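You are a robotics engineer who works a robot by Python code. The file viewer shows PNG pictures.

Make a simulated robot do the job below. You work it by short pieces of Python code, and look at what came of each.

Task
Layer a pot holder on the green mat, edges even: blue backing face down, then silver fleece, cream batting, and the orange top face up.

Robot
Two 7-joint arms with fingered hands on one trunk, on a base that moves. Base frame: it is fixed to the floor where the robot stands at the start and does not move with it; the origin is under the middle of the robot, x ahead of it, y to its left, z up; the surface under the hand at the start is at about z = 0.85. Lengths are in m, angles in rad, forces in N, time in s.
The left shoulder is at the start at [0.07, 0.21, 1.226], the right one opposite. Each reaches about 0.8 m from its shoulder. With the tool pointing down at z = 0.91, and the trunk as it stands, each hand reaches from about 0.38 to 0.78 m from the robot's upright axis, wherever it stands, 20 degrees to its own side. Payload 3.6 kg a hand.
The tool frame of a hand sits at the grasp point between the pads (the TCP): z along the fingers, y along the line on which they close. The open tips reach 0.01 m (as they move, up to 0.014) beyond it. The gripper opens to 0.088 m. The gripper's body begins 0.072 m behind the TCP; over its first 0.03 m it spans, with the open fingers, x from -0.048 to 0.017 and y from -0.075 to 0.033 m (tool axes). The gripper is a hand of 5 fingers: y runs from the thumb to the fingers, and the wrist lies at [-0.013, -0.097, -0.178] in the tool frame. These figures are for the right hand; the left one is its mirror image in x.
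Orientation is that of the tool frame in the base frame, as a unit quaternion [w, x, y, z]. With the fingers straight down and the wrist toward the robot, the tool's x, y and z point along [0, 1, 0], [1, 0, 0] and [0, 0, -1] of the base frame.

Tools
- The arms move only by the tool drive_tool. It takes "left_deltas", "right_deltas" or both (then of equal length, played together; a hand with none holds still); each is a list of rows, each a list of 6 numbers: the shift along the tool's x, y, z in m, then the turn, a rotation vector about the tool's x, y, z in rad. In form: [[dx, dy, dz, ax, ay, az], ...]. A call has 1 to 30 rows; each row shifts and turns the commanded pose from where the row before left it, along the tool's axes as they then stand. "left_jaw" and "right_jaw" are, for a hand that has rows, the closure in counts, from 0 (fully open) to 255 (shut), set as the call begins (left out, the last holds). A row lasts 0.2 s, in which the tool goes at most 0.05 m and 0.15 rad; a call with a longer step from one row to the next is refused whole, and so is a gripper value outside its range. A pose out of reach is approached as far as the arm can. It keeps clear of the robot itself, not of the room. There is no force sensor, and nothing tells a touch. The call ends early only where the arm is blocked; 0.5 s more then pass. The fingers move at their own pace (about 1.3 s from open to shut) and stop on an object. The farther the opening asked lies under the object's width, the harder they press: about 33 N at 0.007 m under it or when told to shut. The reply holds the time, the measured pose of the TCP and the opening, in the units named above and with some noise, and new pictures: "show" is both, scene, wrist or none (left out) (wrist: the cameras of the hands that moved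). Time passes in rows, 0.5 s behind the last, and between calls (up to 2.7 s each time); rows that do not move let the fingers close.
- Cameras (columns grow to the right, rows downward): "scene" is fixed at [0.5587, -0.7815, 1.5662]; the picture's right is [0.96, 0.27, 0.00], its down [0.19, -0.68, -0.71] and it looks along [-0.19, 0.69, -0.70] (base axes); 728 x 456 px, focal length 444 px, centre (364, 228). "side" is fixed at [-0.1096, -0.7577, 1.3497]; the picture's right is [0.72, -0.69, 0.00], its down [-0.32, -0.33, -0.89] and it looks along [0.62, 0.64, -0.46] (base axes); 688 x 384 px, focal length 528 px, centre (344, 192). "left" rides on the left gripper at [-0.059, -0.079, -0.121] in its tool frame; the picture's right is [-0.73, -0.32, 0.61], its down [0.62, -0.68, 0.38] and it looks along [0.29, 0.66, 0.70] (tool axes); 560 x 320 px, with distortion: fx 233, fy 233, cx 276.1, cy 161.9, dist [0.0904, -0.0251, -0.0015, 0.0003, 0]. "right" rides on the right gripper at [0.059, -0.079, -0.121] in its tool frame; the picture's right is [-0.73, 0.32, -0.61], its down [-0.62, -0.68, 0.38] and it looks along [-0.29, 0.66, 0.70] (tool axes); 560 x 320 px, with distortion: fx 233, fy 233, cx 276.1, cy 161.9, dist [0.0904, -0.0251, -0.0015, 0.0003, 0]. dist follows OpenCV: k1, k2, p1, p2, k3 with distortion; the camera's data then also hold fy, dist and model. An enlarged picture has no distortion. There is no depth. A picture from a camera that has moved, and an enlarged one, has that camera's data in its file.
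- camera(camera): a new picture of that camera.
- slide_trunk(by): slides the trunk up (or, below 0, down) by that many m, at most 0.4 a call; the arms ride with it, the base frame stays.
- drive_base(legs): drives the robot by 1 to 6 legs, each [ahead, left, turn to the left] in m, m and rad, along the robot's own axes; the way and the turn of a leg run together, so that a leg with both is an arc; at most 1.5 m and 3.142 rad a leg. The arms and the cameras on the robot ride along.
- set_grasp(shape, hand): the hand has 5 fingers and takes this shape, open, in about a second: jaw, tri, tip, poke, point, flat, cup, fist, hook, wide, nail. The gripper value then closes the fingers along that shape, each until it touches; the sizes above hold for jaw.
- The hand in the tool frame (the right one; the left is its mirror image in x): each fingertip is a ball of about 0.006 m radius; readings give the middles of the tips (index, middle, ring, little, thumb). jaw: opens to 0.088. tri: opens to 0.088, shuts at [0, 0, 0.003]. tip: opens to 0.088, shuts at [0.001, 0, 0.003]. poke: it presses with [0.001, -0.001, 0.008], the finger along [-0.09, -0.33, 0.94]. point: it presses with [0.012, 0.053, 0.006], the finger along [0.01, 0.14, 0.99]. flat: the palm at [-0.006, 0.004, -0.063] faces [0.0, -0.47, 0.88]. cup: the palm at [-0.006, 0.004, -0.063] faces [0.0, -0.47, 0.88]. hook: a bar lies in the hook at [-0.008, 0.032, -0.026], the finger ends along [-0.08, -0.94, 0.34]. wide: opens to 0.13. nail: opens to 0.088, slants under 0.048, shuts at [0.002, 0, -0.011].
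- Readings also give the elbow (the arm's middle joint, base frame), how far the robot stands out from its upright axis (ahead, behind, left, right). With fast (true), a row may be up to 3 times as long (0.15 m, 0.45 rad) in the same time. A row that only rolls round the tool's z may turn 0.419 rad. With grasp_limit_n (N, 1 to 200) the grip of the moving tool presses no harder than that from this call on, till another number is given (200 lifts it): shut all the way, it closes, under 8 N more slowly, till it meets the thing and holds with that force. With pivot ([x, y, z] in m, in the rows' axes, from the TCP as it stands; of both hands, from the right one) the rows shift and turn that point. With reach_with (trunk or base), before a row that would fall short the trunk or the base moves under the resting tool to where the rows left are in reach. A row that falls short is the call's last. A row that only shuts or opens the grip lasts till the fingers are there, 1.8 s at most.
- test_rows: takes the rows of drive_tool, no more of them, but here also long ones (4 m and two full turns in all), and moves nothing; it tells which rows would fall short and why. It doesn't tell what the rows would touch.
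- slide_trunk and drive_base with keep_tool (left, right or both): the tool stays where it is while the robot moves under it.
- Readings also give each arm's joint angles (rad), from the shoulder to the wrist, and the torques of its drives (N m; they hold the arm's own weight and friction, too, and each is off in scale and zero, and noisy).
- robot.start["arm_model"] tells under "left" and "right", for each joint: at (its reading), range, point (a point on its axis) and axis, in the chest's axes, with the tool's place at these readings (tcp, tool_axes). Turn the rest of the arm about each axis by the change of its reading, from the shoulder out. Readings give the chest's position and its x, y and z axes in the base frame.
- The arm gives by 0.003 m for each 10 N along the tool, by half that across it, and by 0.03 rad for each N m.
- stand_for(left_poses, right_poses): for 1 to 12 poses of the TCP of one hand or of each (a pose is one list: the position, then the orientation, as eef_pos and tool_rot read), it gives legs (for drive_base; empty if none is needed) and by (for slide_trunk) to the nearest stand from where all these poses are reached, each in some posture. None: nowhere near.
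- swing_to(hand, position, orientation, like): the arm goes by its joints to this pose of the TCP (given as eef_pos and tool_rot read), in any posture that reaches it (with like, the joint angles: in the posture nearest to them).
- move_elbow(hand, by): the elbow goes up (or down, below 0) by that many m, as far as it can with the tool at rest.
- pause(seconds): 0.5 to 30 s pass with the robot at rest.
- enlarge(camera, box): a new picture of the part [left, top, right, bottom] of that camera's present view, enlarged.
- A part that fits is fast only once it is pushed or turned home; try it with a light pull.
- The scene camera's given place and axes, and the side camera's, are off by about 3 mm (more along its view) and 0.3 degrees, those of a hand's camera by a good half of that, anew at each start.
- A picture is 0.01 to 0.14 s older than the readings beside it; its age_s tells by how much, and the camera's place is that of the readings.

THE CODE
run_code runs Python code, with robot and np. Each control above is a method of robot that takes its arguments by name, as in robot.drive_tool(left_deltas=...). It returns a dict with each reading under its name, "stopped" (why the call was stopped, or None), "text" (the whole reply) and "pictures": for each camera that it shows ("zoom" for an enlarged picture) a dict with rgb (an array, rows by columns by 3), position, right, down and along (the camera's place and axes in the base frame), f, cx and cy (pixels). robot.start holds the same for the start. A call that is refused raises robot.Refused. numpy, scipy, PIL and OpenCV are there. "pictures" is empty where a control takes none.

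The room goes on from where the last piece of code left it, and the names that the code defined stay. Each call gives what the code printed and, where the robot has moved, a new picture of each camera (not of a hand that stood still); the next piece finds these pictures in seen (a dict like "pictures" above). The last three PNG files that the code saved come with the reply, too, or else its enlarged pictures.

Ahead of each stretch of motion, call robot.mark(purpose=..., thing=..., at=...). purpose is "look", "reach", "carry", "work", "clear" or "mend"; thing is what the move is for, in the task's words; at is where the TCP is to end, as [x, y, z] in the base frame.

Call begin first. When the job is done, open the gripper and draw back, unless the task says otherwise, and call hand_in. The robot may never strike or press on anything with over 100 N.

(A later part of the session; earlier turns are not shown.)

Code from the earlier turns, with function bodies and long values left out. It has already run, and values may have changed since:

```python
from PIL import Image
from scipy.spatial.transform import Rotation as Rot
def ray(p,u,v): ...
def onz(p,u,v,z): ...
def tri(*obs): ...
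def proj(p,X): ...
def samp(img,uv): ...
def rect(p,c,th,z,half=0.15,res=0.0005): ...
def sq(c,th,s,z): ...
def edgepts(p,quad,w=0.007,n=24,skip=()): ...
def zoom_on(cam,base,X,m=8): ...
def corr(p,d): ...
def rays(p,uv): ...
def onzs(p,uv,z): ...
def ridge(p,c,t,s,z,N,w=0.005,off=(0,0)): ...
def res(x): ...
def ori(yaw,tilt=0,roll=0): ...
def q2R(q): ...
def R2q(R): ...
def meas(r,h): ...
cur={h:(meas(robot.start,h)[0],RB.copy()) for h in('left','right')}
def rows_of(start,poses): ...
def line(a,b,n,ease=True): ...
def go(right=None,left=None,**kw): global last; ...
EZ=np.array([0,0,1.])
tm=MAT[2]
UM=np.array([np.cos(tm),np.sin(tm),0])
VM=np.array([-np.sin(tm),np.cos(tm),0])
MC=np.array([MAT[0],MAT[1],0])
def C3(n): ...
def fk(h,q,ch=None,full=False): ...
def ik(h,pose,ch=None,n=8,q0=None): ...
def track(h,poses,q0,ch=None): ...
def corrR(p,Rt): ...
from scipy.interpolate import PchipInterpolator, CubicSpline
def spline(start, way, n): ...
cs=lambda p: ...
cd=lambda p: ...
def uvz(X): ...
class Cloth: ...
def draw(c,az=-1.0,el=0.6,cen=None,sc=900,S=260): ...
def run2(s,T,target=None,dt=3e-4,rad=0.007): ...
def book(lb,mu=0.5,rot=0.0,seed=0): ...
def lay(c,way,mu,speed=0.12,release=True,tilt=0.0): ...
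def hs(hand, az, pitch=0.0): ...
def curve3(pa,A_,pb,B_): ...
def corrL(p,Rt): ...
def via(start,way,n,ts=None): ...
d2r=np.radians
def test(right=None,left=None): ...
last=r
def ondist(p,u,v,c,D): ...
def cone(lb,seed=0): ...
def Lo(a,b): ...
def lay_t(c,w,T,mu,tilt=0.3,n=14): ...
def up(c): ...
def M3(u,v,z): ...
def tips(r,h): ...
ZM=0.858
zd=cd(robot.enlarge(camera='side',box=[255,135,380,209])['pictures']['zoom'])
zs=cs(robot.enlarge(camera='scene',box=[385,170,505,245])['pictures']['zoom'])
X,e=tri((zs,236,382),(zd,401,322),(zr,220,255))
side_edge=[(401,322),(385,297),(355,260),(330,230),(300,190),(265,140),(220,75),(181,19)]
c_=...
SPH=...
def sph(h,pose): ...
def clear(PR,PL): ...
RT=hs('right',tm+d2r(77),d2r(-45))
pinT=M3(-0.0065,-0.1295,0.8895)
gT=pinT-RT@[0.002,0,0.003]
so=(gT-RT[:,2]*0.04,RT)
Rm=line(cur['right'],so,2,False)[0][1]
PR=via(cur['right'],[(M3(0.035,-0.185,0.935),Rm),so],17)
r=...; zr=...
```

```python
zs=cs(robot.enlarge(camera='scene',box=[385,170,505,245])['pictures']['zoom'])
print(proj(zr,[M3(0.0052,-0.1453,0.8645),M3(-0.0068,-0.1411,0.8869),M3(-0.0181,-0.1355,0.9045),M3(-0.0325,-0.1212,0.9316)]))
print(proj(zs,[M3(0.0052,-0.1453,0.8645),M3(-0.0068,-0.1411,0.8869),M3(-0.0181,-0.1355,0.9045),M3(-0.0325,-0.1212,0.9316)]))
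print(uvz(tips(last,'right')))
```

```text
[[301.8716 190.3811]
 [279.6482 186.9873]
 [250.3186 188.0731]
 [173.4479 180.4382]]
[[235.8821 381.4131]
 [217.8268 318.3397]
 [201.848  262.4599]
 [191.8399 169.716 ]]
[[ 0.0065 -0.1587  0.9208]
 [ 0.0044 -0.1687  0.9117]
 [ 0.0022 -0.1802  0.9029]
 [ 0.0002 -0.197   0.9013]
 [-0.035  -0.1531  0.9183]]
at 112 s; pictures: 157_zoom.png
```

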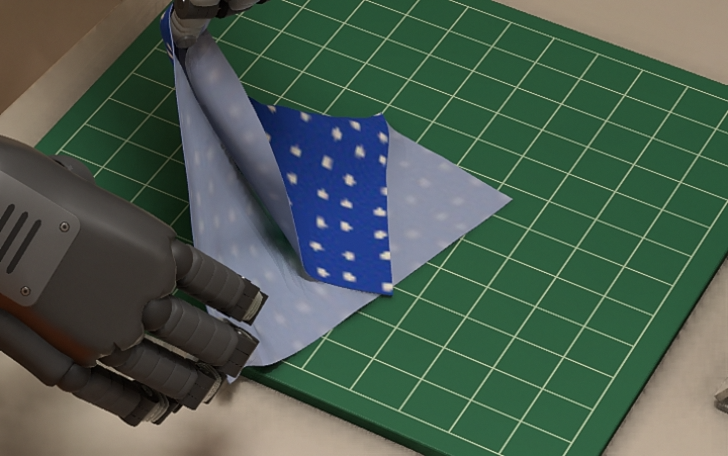

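```python
pinT=M3(-0.0105,-0.1295,0.8885);gT=pinT-RT@[0.002,0,0.003]
r=go(right=line(cur['right'],(gT,RT),6));print(uvz(tips(r,'right')))
zr=corrR(robot.enlarge(camera='right',box=[170,130,370,270])['pictures']['zoom'],cur['right'][1])
zs=cs(robot.enlarge(camera='scene',box=[385,170,505,245])['pictures']['zoom'])
```

```text
right pos [ 0.4881 -0.0588  0.8881] err mm [ 1.   1.2 -1.1] rot err [ 0.004  0.001 -0.006] open 0.0301
[[ 0.01   -0.1307  0.889 ]
 [ 0.0078 -0.1406  0.8798]
 [ 0.0056 -0.1522  0.871 ]
 [ 0.0036 -0.169   0.8694]
 [-0.0315 -0.125   0.8865]]
at 117 s; pictures: scene, right, side, 159_zoom.png, 160_zoom.png
```

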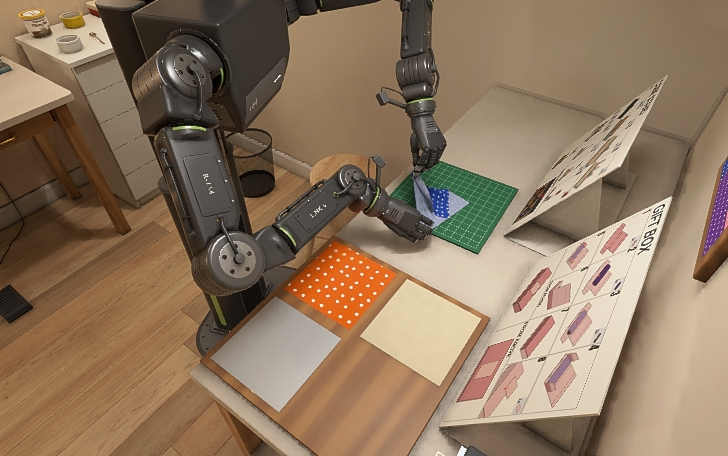

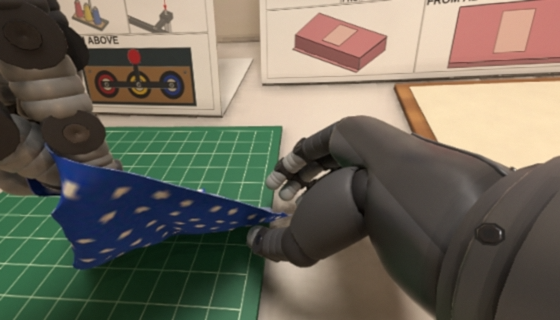

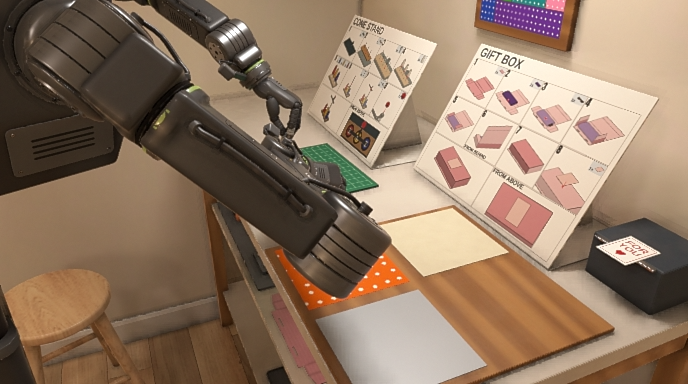

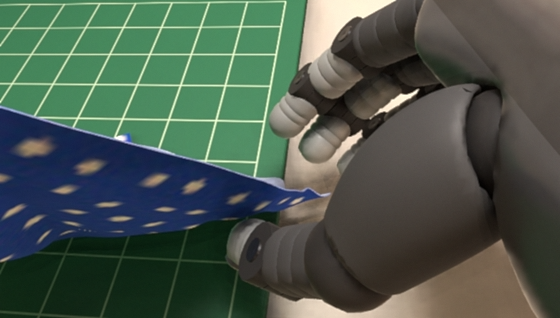

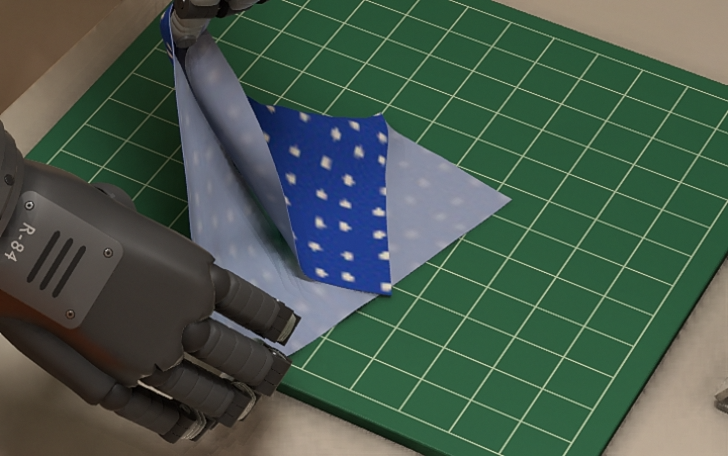

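```python
r=go(right=[cur['right']]*5,right_jaw=255,grasp_limit_n=10);print(r['right_fingertips'])
zr=corrR(robot.enlarge(camera='right',box=[170,130,370,270])['pictures']['zoom'],cur['right'][1])
```

```text
right pos [ 0.4882 -0.0586  0.8883] err mm [ 1.1  1.4 -0.9] rot err [ 0.002 -0.002 -0.005] open 0.0004
[[0.0041, 0.0029, 0.0042], [-0.0086, -0.0013, 0.0041], [-0.0227, -0.001, -0.0004], [-0.0359, 0.0001, -0.009], [-0.0008, -0.0069, 0.0034]]
at 122 s; pictures: scene, right, side, 163_zoom.png
```

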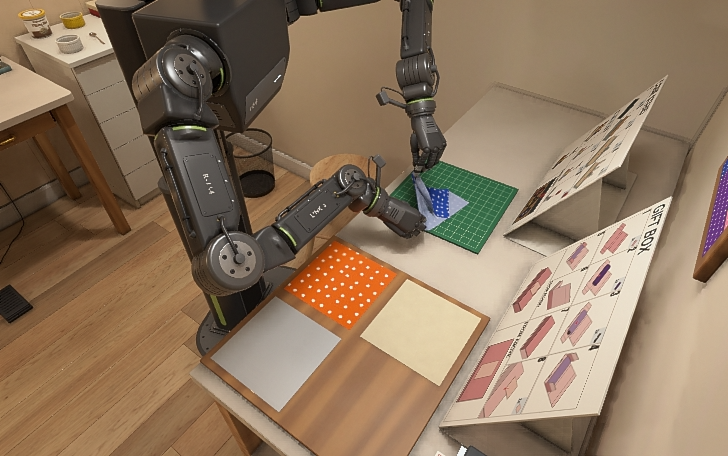

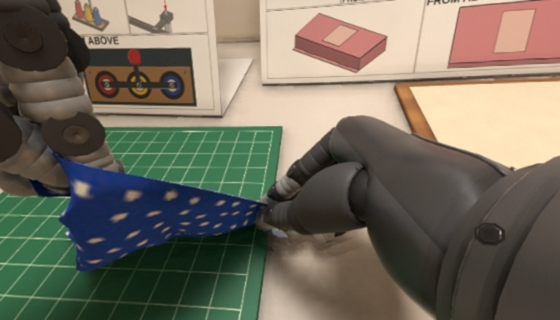

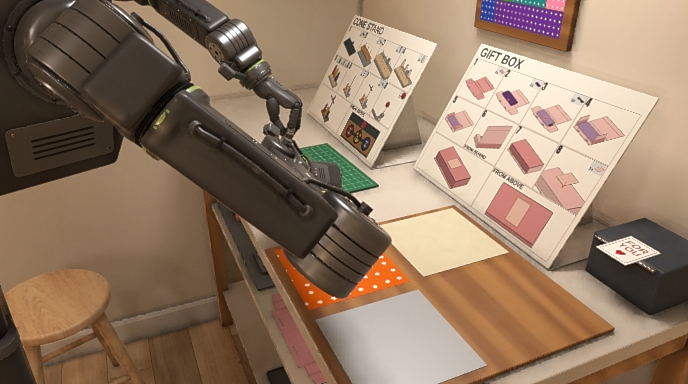

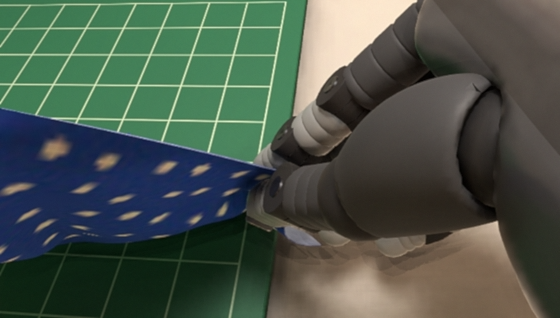

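```python
RLh=hs('left',tm-d2r(90+22),d2r(-84));RRh=hs('right',tm+d2r(90+22),d2r(-84))
LA=(M3(0.085,0.066,ZM+0.195),RLh);RA=(M3(0.085,-0.050,ZM+0.195),RRh)
mid=lambda a,b,t=0.5:(a[1]@Rot.from_rotvec(Rot.from_matrix(a[1].T@b[1]).as_rotvec()*t).as_matrix())
PL=via(cur['left'],[(M3(-0.025,-0.02,1.015),mid(cur['left'],LA,0.4)),LA],20,ts=[0,0.45,1])
PR=via(cur['right'],[(M3(0.008,-0.12,0.975),mid(cur['right'],RA,0.4)),RA],20,ts=[0,0.45,1])
print([round(float(np.linalg.norm(a[0]-b[0])),3) for a,b in zip(PL,PR)],clear(PR,PL))
dz_=lambda P_,u,z:(P_[0]+UM*u+EZ*z,P_[1])
ok=test(PR[4::5]+[dz_(RA,-0.08,-0.09),dz_(RA,-0.155,-0.18)],PL[4::5]+[dz_(LA,-0.08,-0.09),dz_(LA,-0.155,-0.18)])
if ok and test(PR,PL):
    robot.mark(purpose='carry',thing='blue backing',at=M3(-0.07,-0.05,0.873).tolist())
    r=go(right=PR,left=PL);print(r['right_fingertips'],r['right_joint angles'],r['left_joint angles'])
```

```text
[0.107, 0.107, 0.106, 0.106, 0.106, 0.107, 0.108, 0.11, 0.112, 0.114, 0.116, 0.117, 0.118, 0.118, 0.118, 0.118, 0.117, 0.117, 0.116, 0.116] [0.059 0.062 0.064 0.067 0.07  0.073 0.073 0.072 0.072 0.071 0.069 0.067 0.064 0.06  0.057 0.053 0.05  0.047 0.044 0.042]
every row is in reach
every row is in reach
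right pos [ 0.6039 -0.009   1.0529] err mm [ 0.1  0.7 -0.1] rot err [ 0.008  0.002 -0.002] open 0.0004
left pos [0.6388 0.1036 1.0547] err mm [0.2 2.7 1.7] rot err [0.003 0.005 0.   ] open 0.0
[[0.0017, 0.0014, 0.0031], [-0.0086, -0.0013, 0.0041], [-0.0227, -0.001, -0.0004], [-0.0359, 0.0001, -0.009], [-0.0007, -0.0067, 0.004]] [1.576, 0.405, -1.557, 1.567, 1.023, -1.216, 1.218] [1.78, 0.564, -1.897, 1.307, 1.909, -0.771, -0.007]
at 130 s; pictures: scene, right, left, side
```

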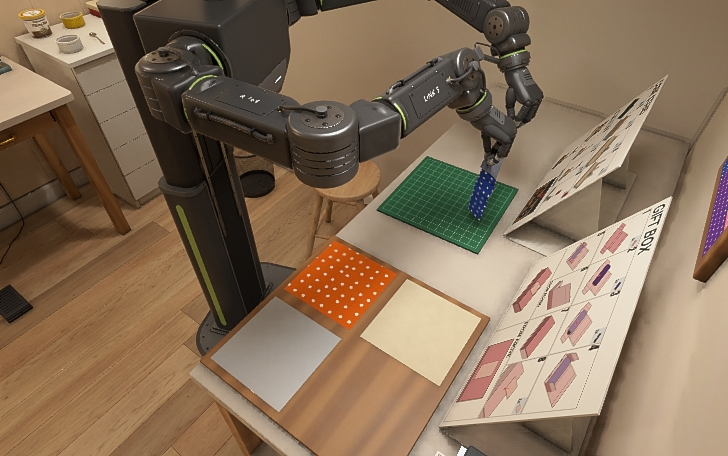

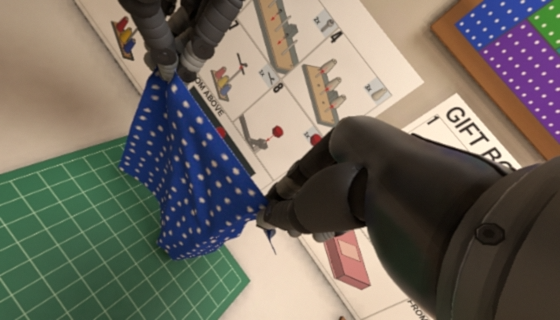

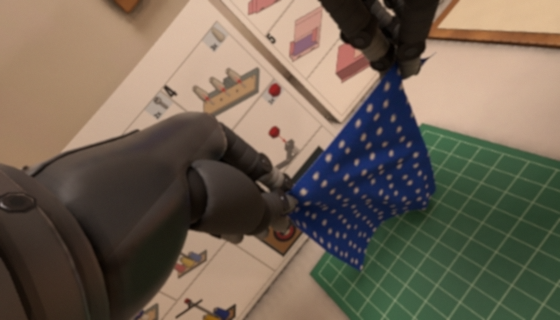

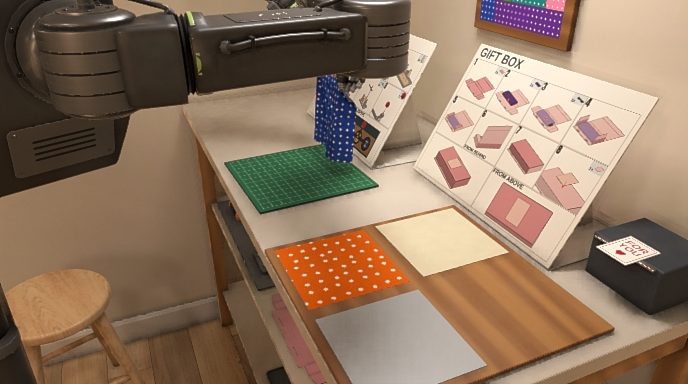

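```python
zd=cd(robot.enlarge(camera='side',box=[255,70,425,175])['pictures']['zoom'])
zr=corrR(robot.enlarge(camera='right',box=[70,60,370,280])['pictures']['zoom'],cur['right'][1])
zl=corrL(robot.enlarge(camera='left',box=[200,50,520,280])['pictures']['zoom'],cur['left'][1])
```

```text
at 132 s; pictures: 169_zoom.png, 170_zoom.png, 171_zoom.png
```

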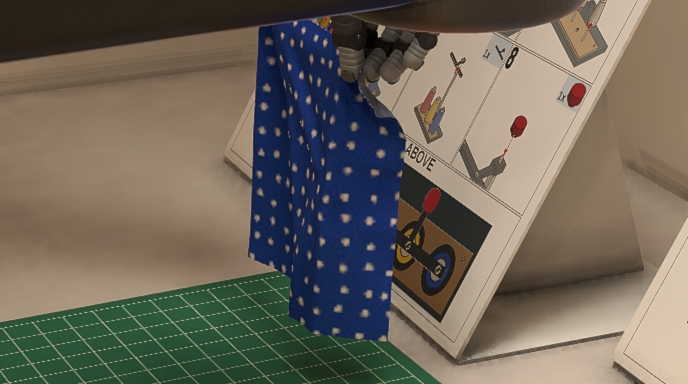

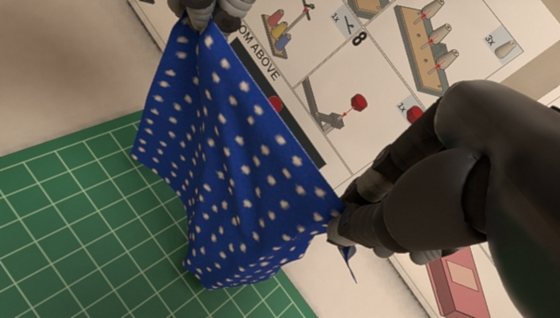

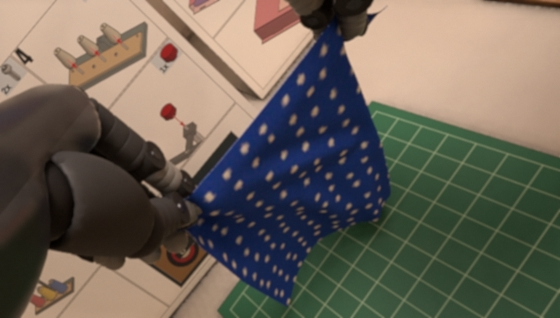

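```python
X,e=tri((zd,249,258),(zr,132,157),(zl,287,305));print(uvz(X),e)
X,e=tri((zd,388,341),(zl,381,220));print(uvz(X),e,proj(zr,X))
def sheet(lb,L=0.175,cols=(1,12),row=1,slack=0.008,h=0.195,seed=0):
    c=Cloth(L=L,lb=lb,damp=12);n=c.n
    a,b=c.rest[:,0]+L/2,c.rest[:,1];sgn=1
    c.pin=[row*n+cols[0],row*n+cols[1]];w=c.rest[c.pin[1],1]-c.rest[c.pin[0],1]
    c.x=np.stack([b*(1-slack/w),0.085+0.012*np.sin(b/L*3*np.pi+seed)*a/L,h-(a-a[c.pin[0]])],1);c.run(1.0);c.damp=3;return c
def lay2(c,w,T,mu,n=16,release=True):
    c=c.copy();c.mu=mu;p=c.x[c.pin].mean(0);off=c.x[c.pin]-p
    pts=np.array([p]+[(p[0],a,z) for a,z in w]);d=np.r_[0,np.cumsum(np.linalg.norm(np.diff(pts,axis=0),axis=1))];f=PchipInterpolator(d/d[-1],pts);ims=[]
    for i in range(1,n+1):
        t=i/n;t=0.3*t+0.7*t*t*(3-2*t);c.run(T/n,f(t)+off)
        if i%4==0:ims.append(draw(c,az=-0.4,el=0.5,S=200,sc=650))
    c.run(0.4)
    if release:c.pin=[];c.run(0.8)
    ims.append(draw(c,az=0,el=1.55,S=200,sc=650));return c,np.hstack(ims)
out=[]
for lb,mu,sd in((0.012,0.2,0),(0.015,0.2,1.5),(0.013,0.5,3)):
    c0_=sheet(lb,seed=sd)
    for w in([(0.11,0.165),(0.065,0.14),(0.01,0.095),(-0.04,0.05),(-0.07,0.014)],[(0.085,0.165),(0.05,0.14),(0.0,0.095),(-0.045,0.05),(-0.07,0.014)]):
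        c,im=lay2(c0_,w,3.0,mu);out.append(im);print(lb,mu,c.x.mean(0),np.ptp(c.x,axis=0))
Image.fromarray(np.vstack(out)).save('sim.png')
```

```text
[[0.072  0.0784 0.8912]] [0.001, 0.0015, 0.0025]
[[ 0.0837 -0.0339  0.8679]] [0.0287, 0.0287] [[221.0317 270.4526]]
0.012 0.2 [0.0005 0.003  0.    ] [0.1766 0.1766 0.    ]
0.012 0.2 [ 0.0005  0.0031 -0.    ] [0.1766 0.1766 0.    ]
0.015 0.2 [-0.0001 -0.0206  0.0024] [0.1758 0.1113 0.0075]
0.015 0.2 [ 0.0001 -0.0198  0.0024] [0.1763 0.1124 0.0075]
0.013 0.5 [-0.0003  0.0029 -0.    ] [0.1756 0.163  0.    ]
0.013 0.5 [-0.0002  0.003  -0.    ] [0.1754 0.1629 0.    ]
at 132 s; pictures: sim.png
```

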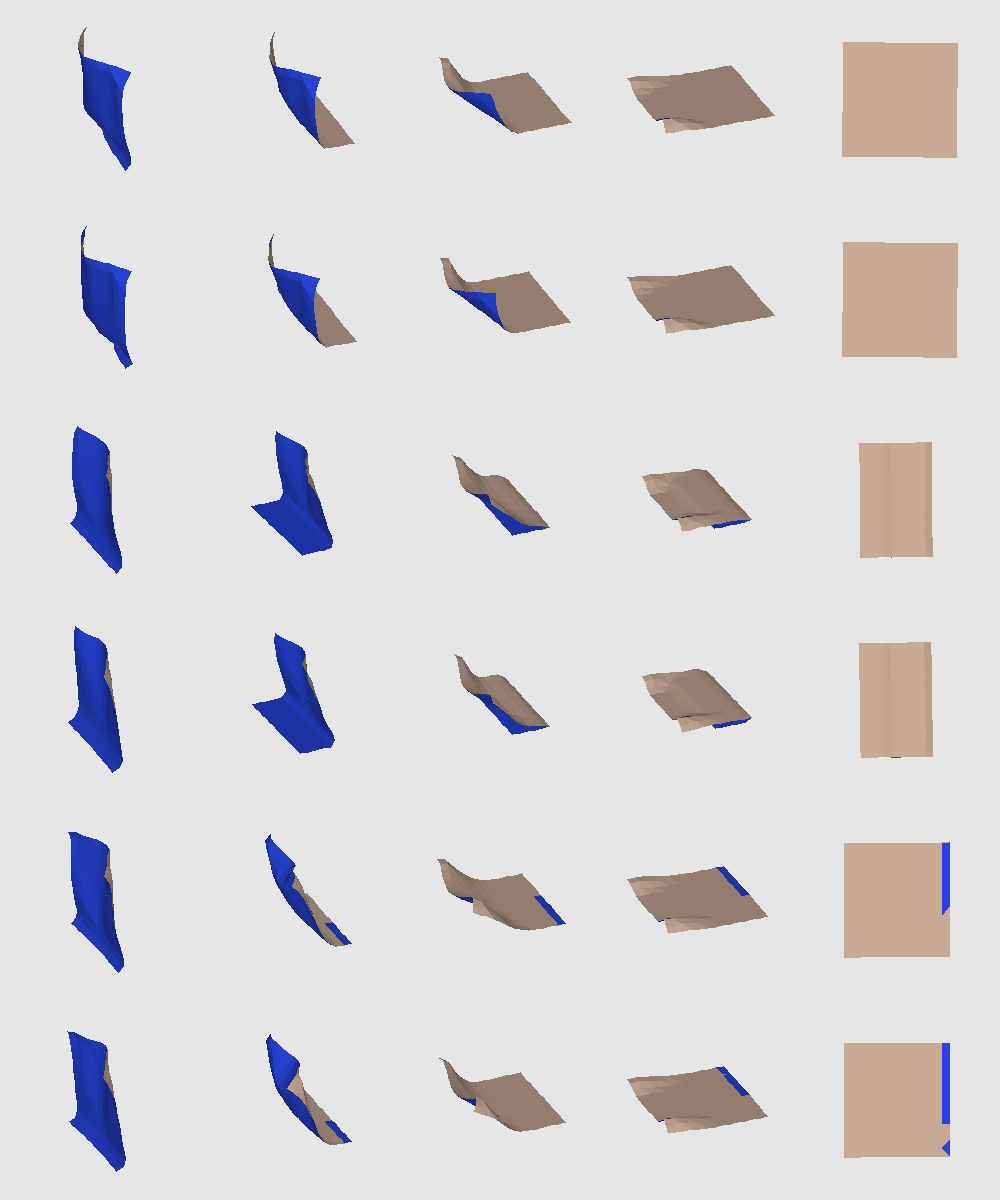

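```python
print(uvz(onzs(zd,[(388,341),(300,325)],0.889)))
def both(ws,n,vL,vR,RL_,RR_,ts=None):
    return via(cur['right'],[(M3(u,vR,ZM+z),RR_) for u,z in ws],n,ts),via(cur['left'],[(M3(u,vL,ZM+z),RL_) for u,z in ws],n,ts)
PR,PL=both([(0.083,0.164),(0.035,0.132)],7,0.067,-0.052,RLh,RRh,ts=[0,0.4,1])
r=go(right=PR,left=PL)
zd=cd(robot.enlarge(camera='side',box=[245,95,415,200])['pictures']['zoom'])
zs=cs(robot.enlarge(camera='scene',box=[390,130,550,240])['pictures']['zoom'])
```

```text
[[ 0.0957 -0.0708  0.889 ]
 [ 0.0599 -0.0272  0.889 ]]
right pos [0.5579 0.0042 0.9897] err mm [ 2.4  0.9 -0.3] rot err [ 0.007  0.    -0.002] open 0.0004
left pos [0.5911 0.1187 0.9923] err mm [-0.1  1.8  2.3] rot err [0.003 0.005 0.003] open 0.0
at 135 s; pictures: scene, right, left, side, 173_zoom.png, 174_zoom.png
```

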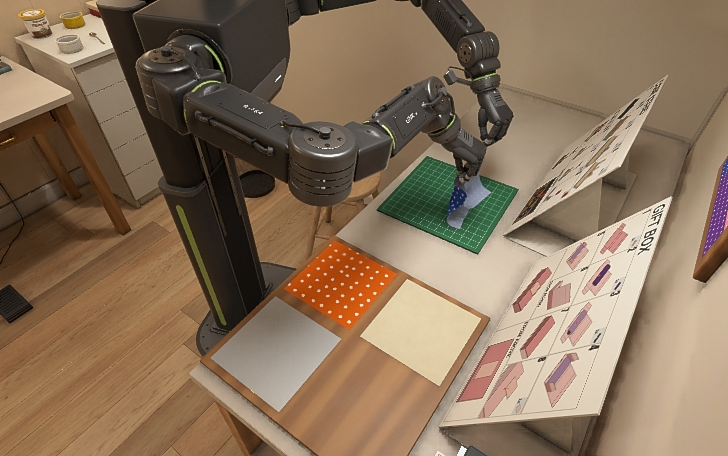

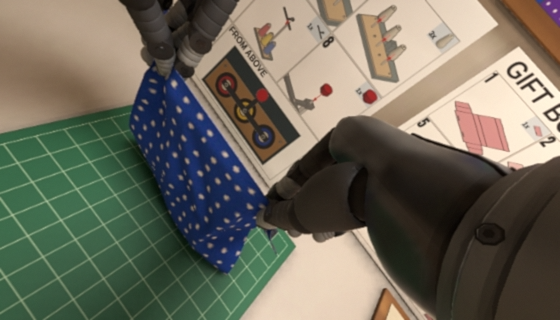

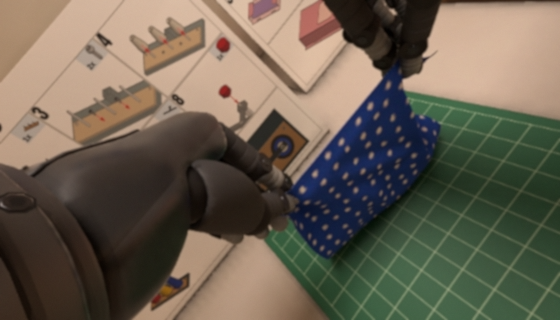

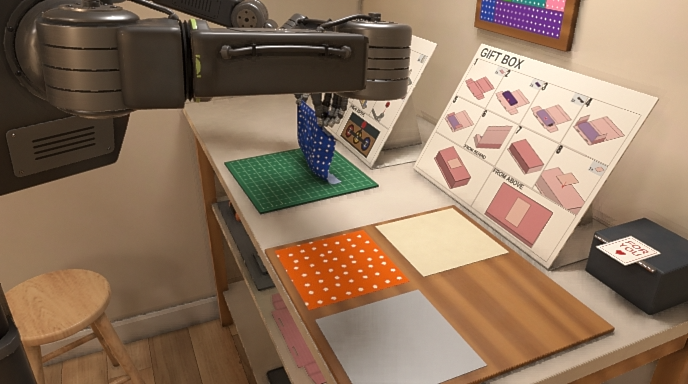

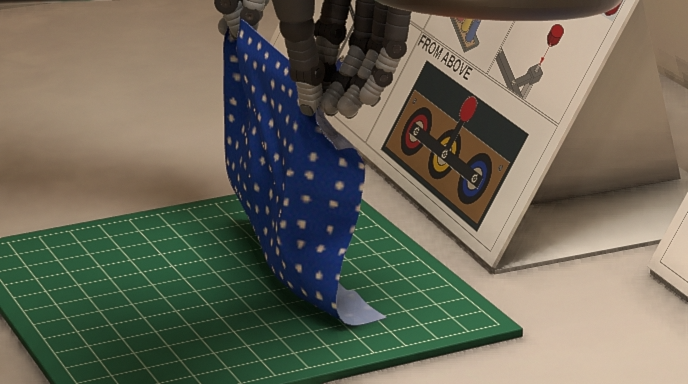

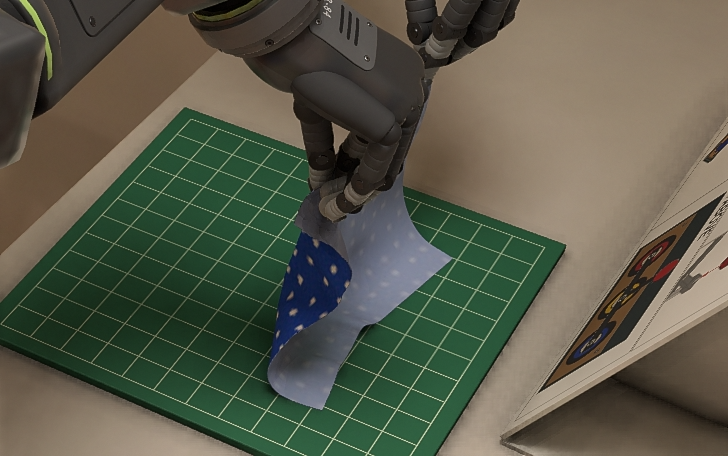

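```python
print(uvz(onzs(zs,[(323,409),(452,260)],ZM)))
PR,PL=both([(-0.02,0.092),(-0.058,0.05),(-0.074,0.017)],12,0.070,-0.050,RLh,RRh,ts=[0,0.42,0.76,1])
if test(PR,PL):
    r=go(right=PR,left=PL)
    zd=cd(robot.enlarge(camera='side',box=[215,110,385,215])['pictures']['zoom'])
    zs=cs(robot.enlarge(camera='scene',box=[370,140,530,255])['pictures']['zoom'])
```

```text
[[ 0.0653 -0.0825  0.858 ]
 [ 0.0769  0.0759  0.858 ]]
every row is in reach
right pos [0.451  0.0391 0.8748] err mm [-1.1  1.2 -0.2] rot err [ 0.007  0.001 -0.005] open 0.0004
left pos [0.488  0.1545 0.8767] err mm [-0.1  2.1  1.7] rot err [0.003 0.005 0.   ] open 0.0
at 139 s; pictures: scene, right, left, side, 178_zoom.png, 179_zoom.png
```

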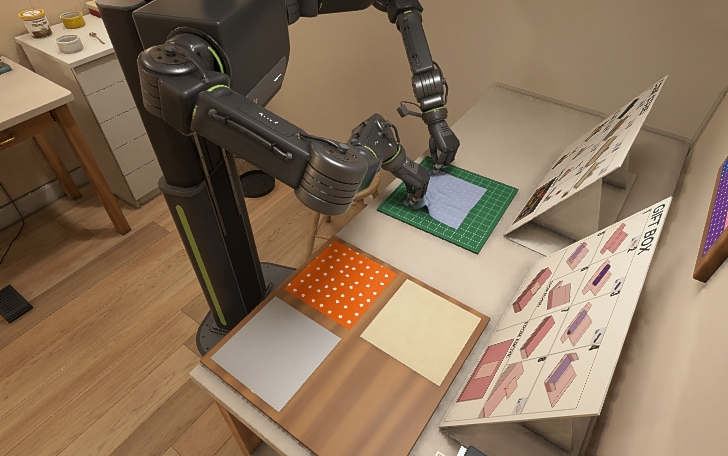

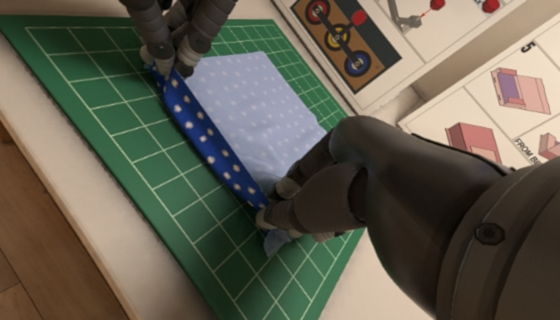

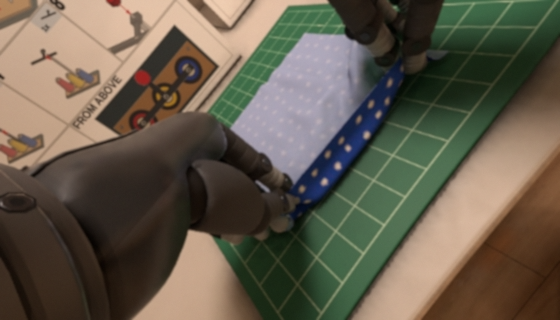

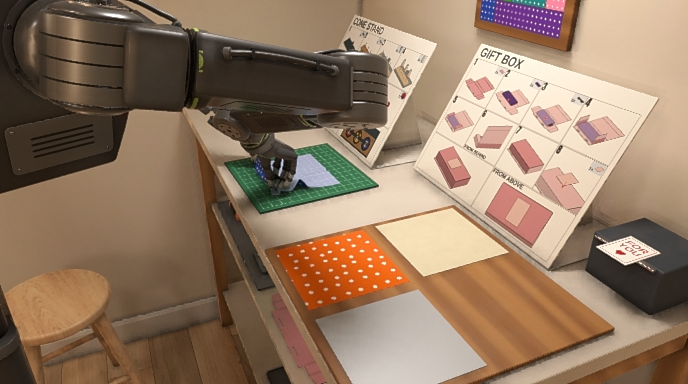

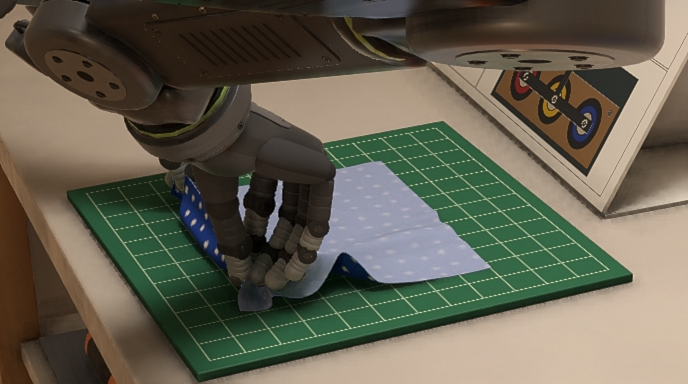

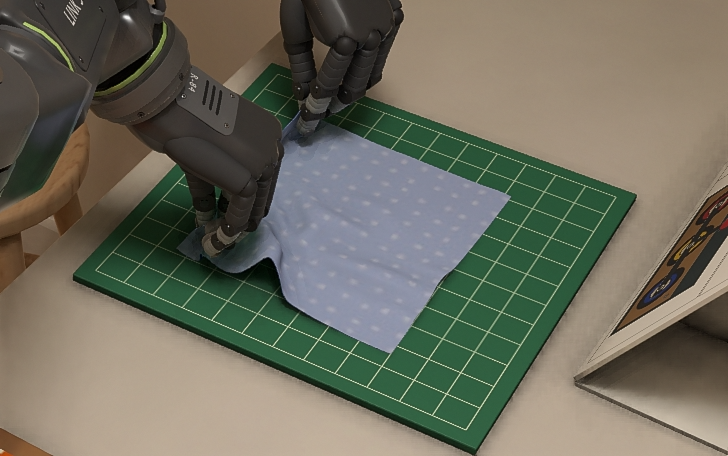

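```python
print(uvz(onzs(zs,[(389,352),(511,197),(177,248),(285,300)],ZM)),uvz(onzs(zd,[(490,268),(381,161),(240,310)],ZM)))
Image.fromarray(np.hstack([rect(zs,MC,tm,ZM,0.15,0.0005),rect(zd,MC,tm,ZM,0.15,0.0005)])).save('a.png')
```

```text
[[ 0.0582 -0.0876  0.858 ]
 [ 0.0639  0.0813  0.858 ]
 [-0.0876 -0.0757  0.858 ]
 [-0.0115 -0.0812  0.858 ]] [[ 0.0583 -0.0889  0.858 ]
 [ 0.0634  0.0815  0.858 ]
 [-0.0867 -0.0741  0.858 ]]
at 139 s; pictures: a.png
```

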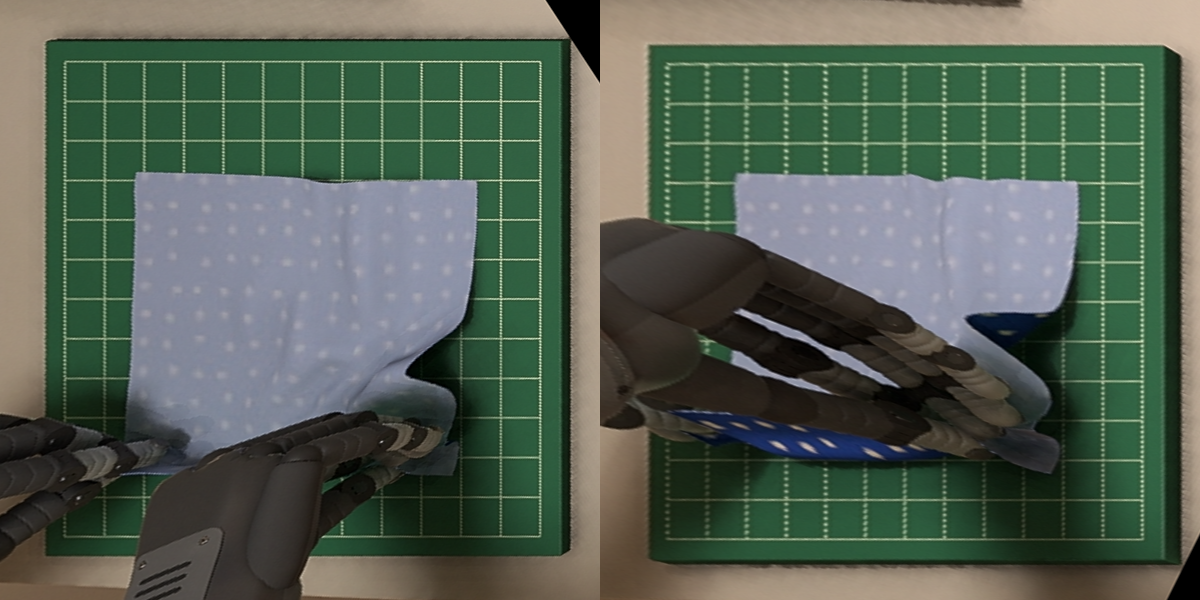

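```python
robot.mark(purpose='clear',thing='blue backing',at=M3(-0.09,-0.06,0.94).tolist())
PR=[cur['right']]*2+via(cur['right'],[(M3(-0.082,-0.051,ZM+0.03),RRh),(M3(-0.10,-0.058,ZM+0.085),RRh)],7,[0,0.5,1])
PL=[cur['left']]*2+via(cur['left'],[(M3(-0.082,0.071,ZM+0.03),RLh),(M3(-0.10,0.082,ZM+0.085),RLh)],7,[0,0.5,1])
if test(PR,PL):
    r=go(right=PR,left=PL,right_jaw=90,left_jaw=90);print(r['left_fingertips'],r['right_fingertips'])
    zd=cd(robot.enlarge(camera='side',box=[215,125,385,225])['pictures']['zoom'])
    zs=cs(robot.enlarge(camera='scene',box=[370,140,530,255])['pictures']['zoom'])
```

```text
every row is in reach
right pos [0.4246 0.0385 0.9431] err mm [-0.3  0.5  0.1] rot err [ 0.006  0.002 -0.002] open 0.0573
left pos [0.4653 0.1752 0.9444] err mm [-1.6  3.6  1.4] rot err [0.003 0.005 0.003] open 0.0561
[[-0.0051, 0.0341, 0.0025], [0.0089, 0.0349, 0.0031], [0.023, 0.0345, 0.0003], [0.0347, 0.0341, -0.0107], [0.0007, -0.0353, 0.0013]] [[0.0057, 0.0347, 0.003], [-0.0092, 0.0348, 0.0028], [-0.0228, 0.0341, 0.001], [-0.0346, 0.0361, -0.0103], [-0.0002, -0.0352, 0.0026]]
at 143 s; pictures: scene, right, left, side, 183_zoom.png, 184_zoom.png
```

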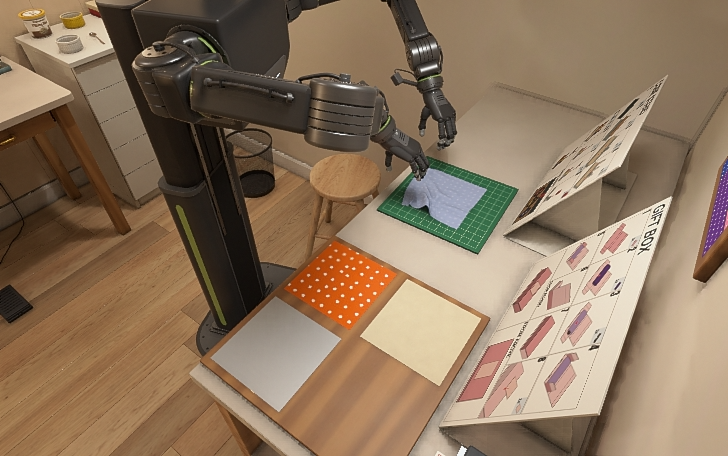

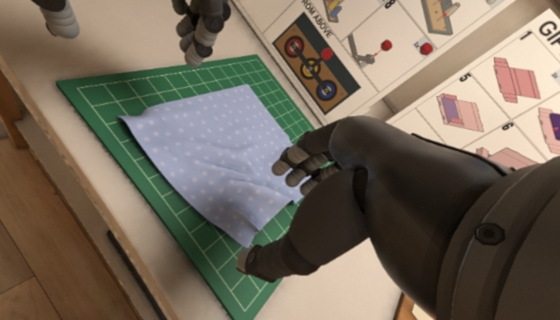

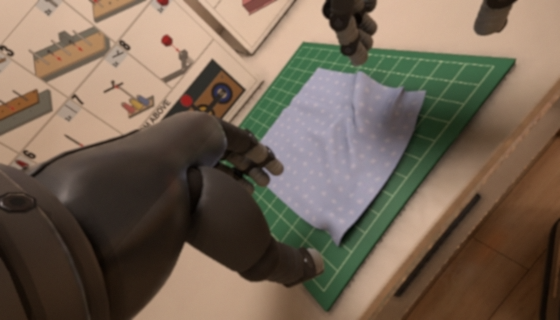

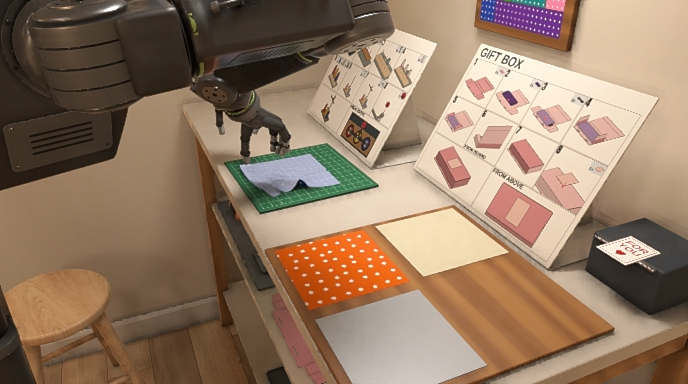

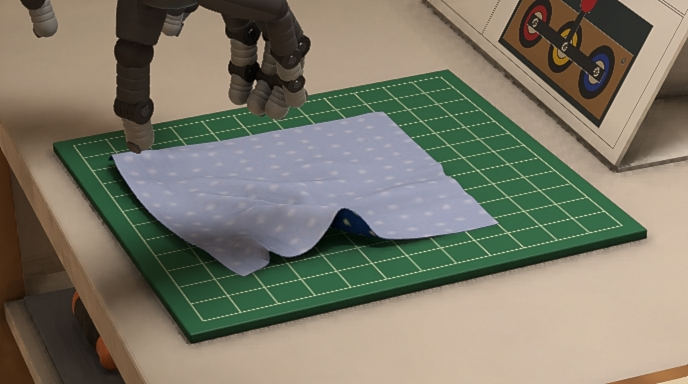

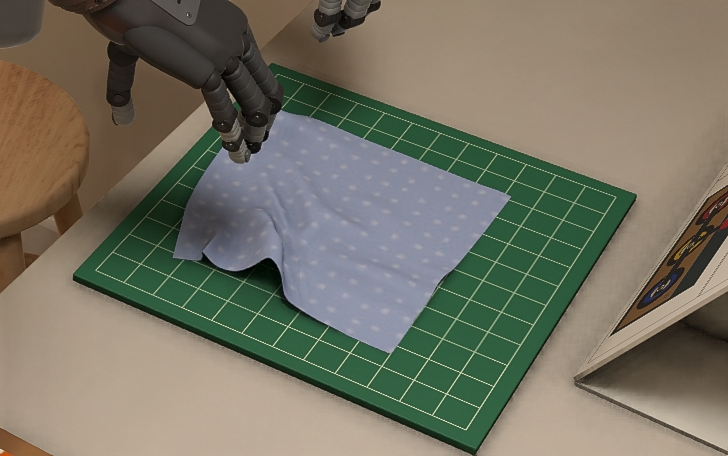

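```python
for n,a,b in[('T',(174,258),(246,276)),('crease',(204,252),(267,251)),('valley',(237,272),(292,257)),('hump',(270,259),(343,208)),('foot',(286,300),(380,237))]:
    X,e=tri((zs,*a),(zd,*b));print(n,uvz(X),e)
zr=corrR(robot.camera(camera='right')['pictures']['right'],cur['right'][1]);zl=corrL(robot.camera(camera='left')['pictures']['left'],cur['left'][1])
X,e=tri((zr,120,117),(zl,339,246),(zd,110,156));print('A',uvz(X),e)
Image.fromarray(np.hstack([rect(zs,MC,tm,ZM,0.15,0.0006),rect(zl,MC,tm,ZM,0.15,0.0006),rect(zr,MC,tm,ZM,0.15,0.0006)])).save('a.png')
```

```text
T [[-0.0845 -0.0848  0.8579]] [0.0002, 0.0002]
crease [[-0.0691 -0.0763  0.8646]] [0.0003, 0.0003]
valley [[-0.0511 -0.0656  0.8509]] [0.0016, 0.0016]
hump [[-0.026  -0.0771  0.8805]] [0.0003, 0.0003]
foot [[-0.0091 -0.0858  0.8634]] [0.0005, 0.0005]
A [[-0.1101  0.0832  0.8604]] [0.0014, 0.0036, 0.0036]
at 143 s; pictures: a.png
```

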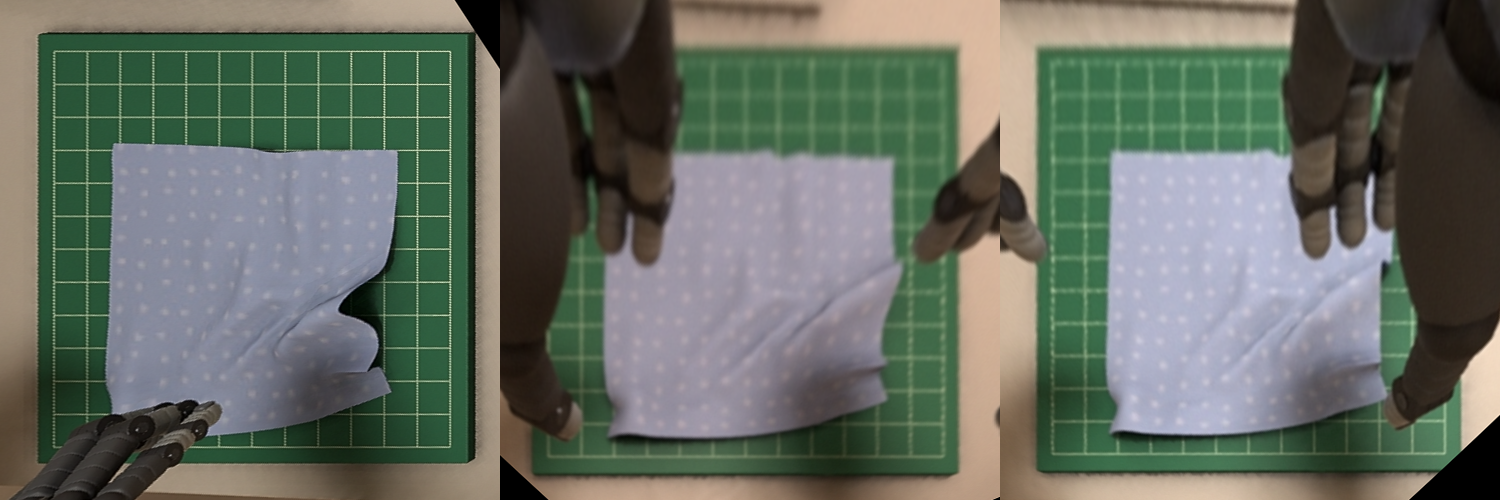

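```python
Rp=ori(tm+d2r(45),-0.4);thumbT=M3(-0.0775,-0.0765,ZM+0.006)
pR=thumbT-Rp@[0,-0.016,0.003]
Rl_=ori(tm-d2r(45),-0.02);pL=M3(0.012,-0.008,ZM+0.009)
PR=via(cur['right'],[(pR+EZ*0.028,Rp),(pR-EZ*0.0025,Rp)],13,[0,0.6,1])
PL=via(cur['left'],[(pL+EZ*0.03,Rl_),(pL-EZ*0.0035,Rl_)],13,[0,0.65,1])
print(clear(PR,PL))
robot.mark(purpose='work',thing='blue backing',at=(pL+UM*0.03).tolist())
if test(PR,PL+[(PL[-1][0]+UM*0.032,Rl_)]):
    r=go(right=PR+[PR[-1]],left=PL,right_jaw=198,left_jaw=40);print(uvz(tips(r,'right')),uvz(tips(r,'left')),r['right_joint torques'],r['left_joint torques'])
    zd=cd(robot.enlarge(camera='side',box=[215,125,385,225])['pictures']['zoom'])
    zs=cs(robot.enlarge(camera='scene',box=[370,140,530,255])['pictures']['zoom'])
```

```text
[0.063 0.063 0.054 0.05  0.05  0.047 0.048 0.049 0.049 0.048 0.047 0.047 0.046]
every row is in reach
right pos [0.4517 0.0197 0.8715] err mm [-1.2 -0.2  1. ] rot err [-0.001 -0.002 -0.001] open 0.0203
left pos [0.5468 0.0533 0.8658] err mm [0.  1.1 2.3] rot err [-0.001  0.001  0.001] open 0.0729
[[-0.0611 -0.0526  0.8748]
 [-0.0505 -0.062   0.8744]
 [-0.0424 -0.0727  0.8771]
 [-0.0349 -0.0833  0.8875]
 [-0.0777 -0.077   0.8634]] [[ 0.0377 -0.0399  0.8635]
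 [ 0.0494 -0.0304  0.8641]
 [ 0.059  -0.0212  0.8676]
 [ 0.0641 -0.0102  0.8787]
 [-0.0187  0.0246  0.8631]] [10.95, 0.47, 2.79, 1.2, -0.16, -0.05, -0.23] [18.9, 1.56, 4.69, -0.29, 0.08, 0.18, -0.14]
at 147 s; pictures: scene, right, left, side, 190_zoom.png, 191_zoom.png
```

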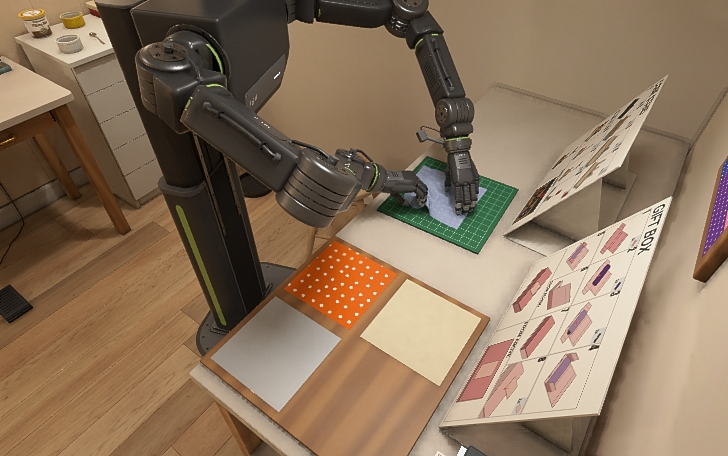

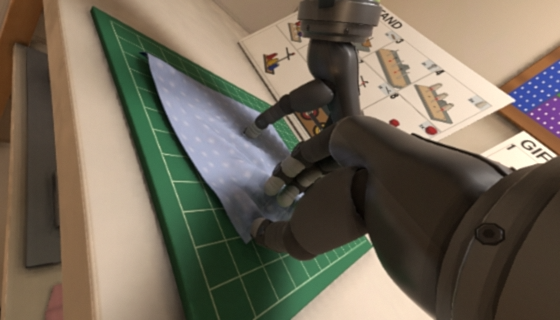

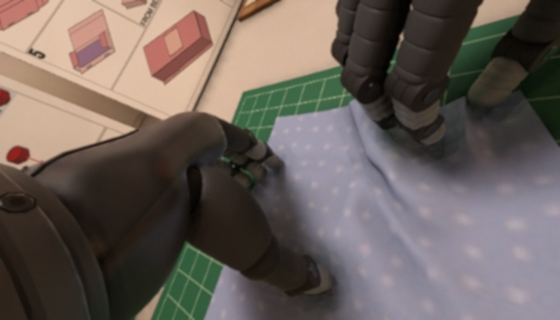

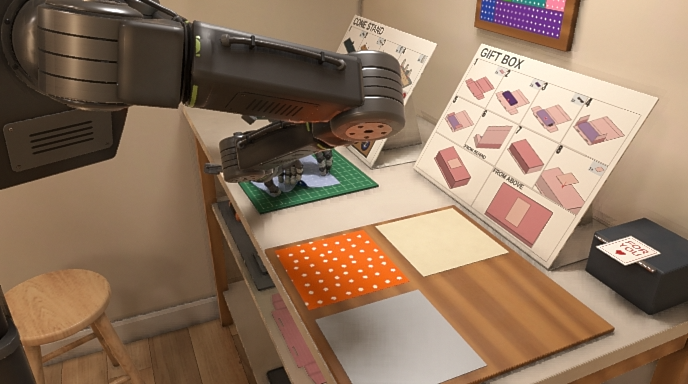

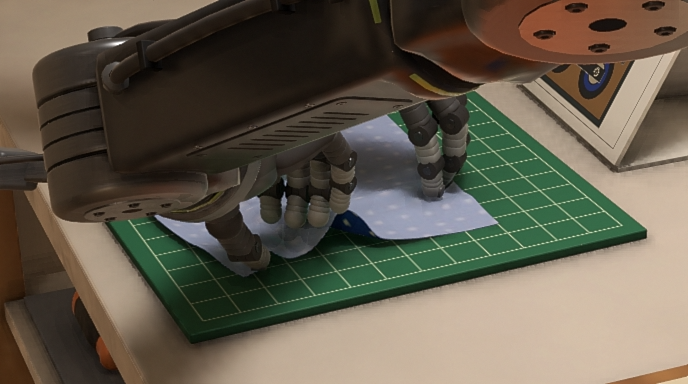

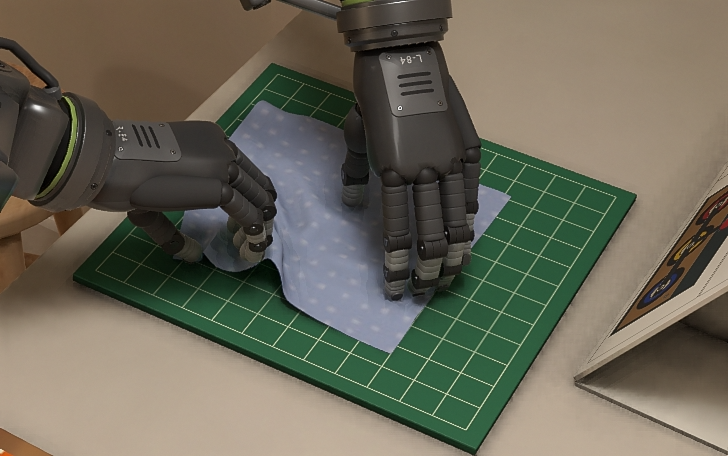

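```python
a=(cur['left'][0]-EZ*0.0015,Rl_);b_=(cur['right'][0]-EZ*0.001,Rp)
PL=[a]+line(a,(a[0]+UM*0.028+VM*0.001,Rl_),8)
r=go(right=[b_],left=PL);print(uvz(tips(r,'right'))[4],uvz(tips(r,'left'))[[0,4]],r['right_joint torques'],r['left_joint torques'])
zd=cd(robot.enlarge(camera='side',box=[215,125,385,225])['pictures']['zoom'])
zs=cs(robot.enlarge(camera='scene',box=[370,140,530,255])['pictures']['zoom'])
```

```text
right pos [0.4526 0.0212 0.8714] err mm [-0.3  1.3  1.9] rot err [-0.003 -0.005 -0.001] open 0.0215
left pos [0.5735 0.0475 0.8665] err mm [-0.3  2.7  4.5] rot err [0.007 0.005 0.005] open 0.0685
[-0.0789 -0.0752  0.8631] [[ 0.0592 -0.0318  0.8625]
 [ 0.0094  0.0223  0.8633]] [9.09, 0.1, 1.34, 2.13, 0.49, 0.17, -0.29] [17.88, -0.8, 4.58, -0.74, -0.05, 0.54, -0.16]
at 149 s; pictures: scene, left, side, 194_zoom.png, 195_zoom.png
```

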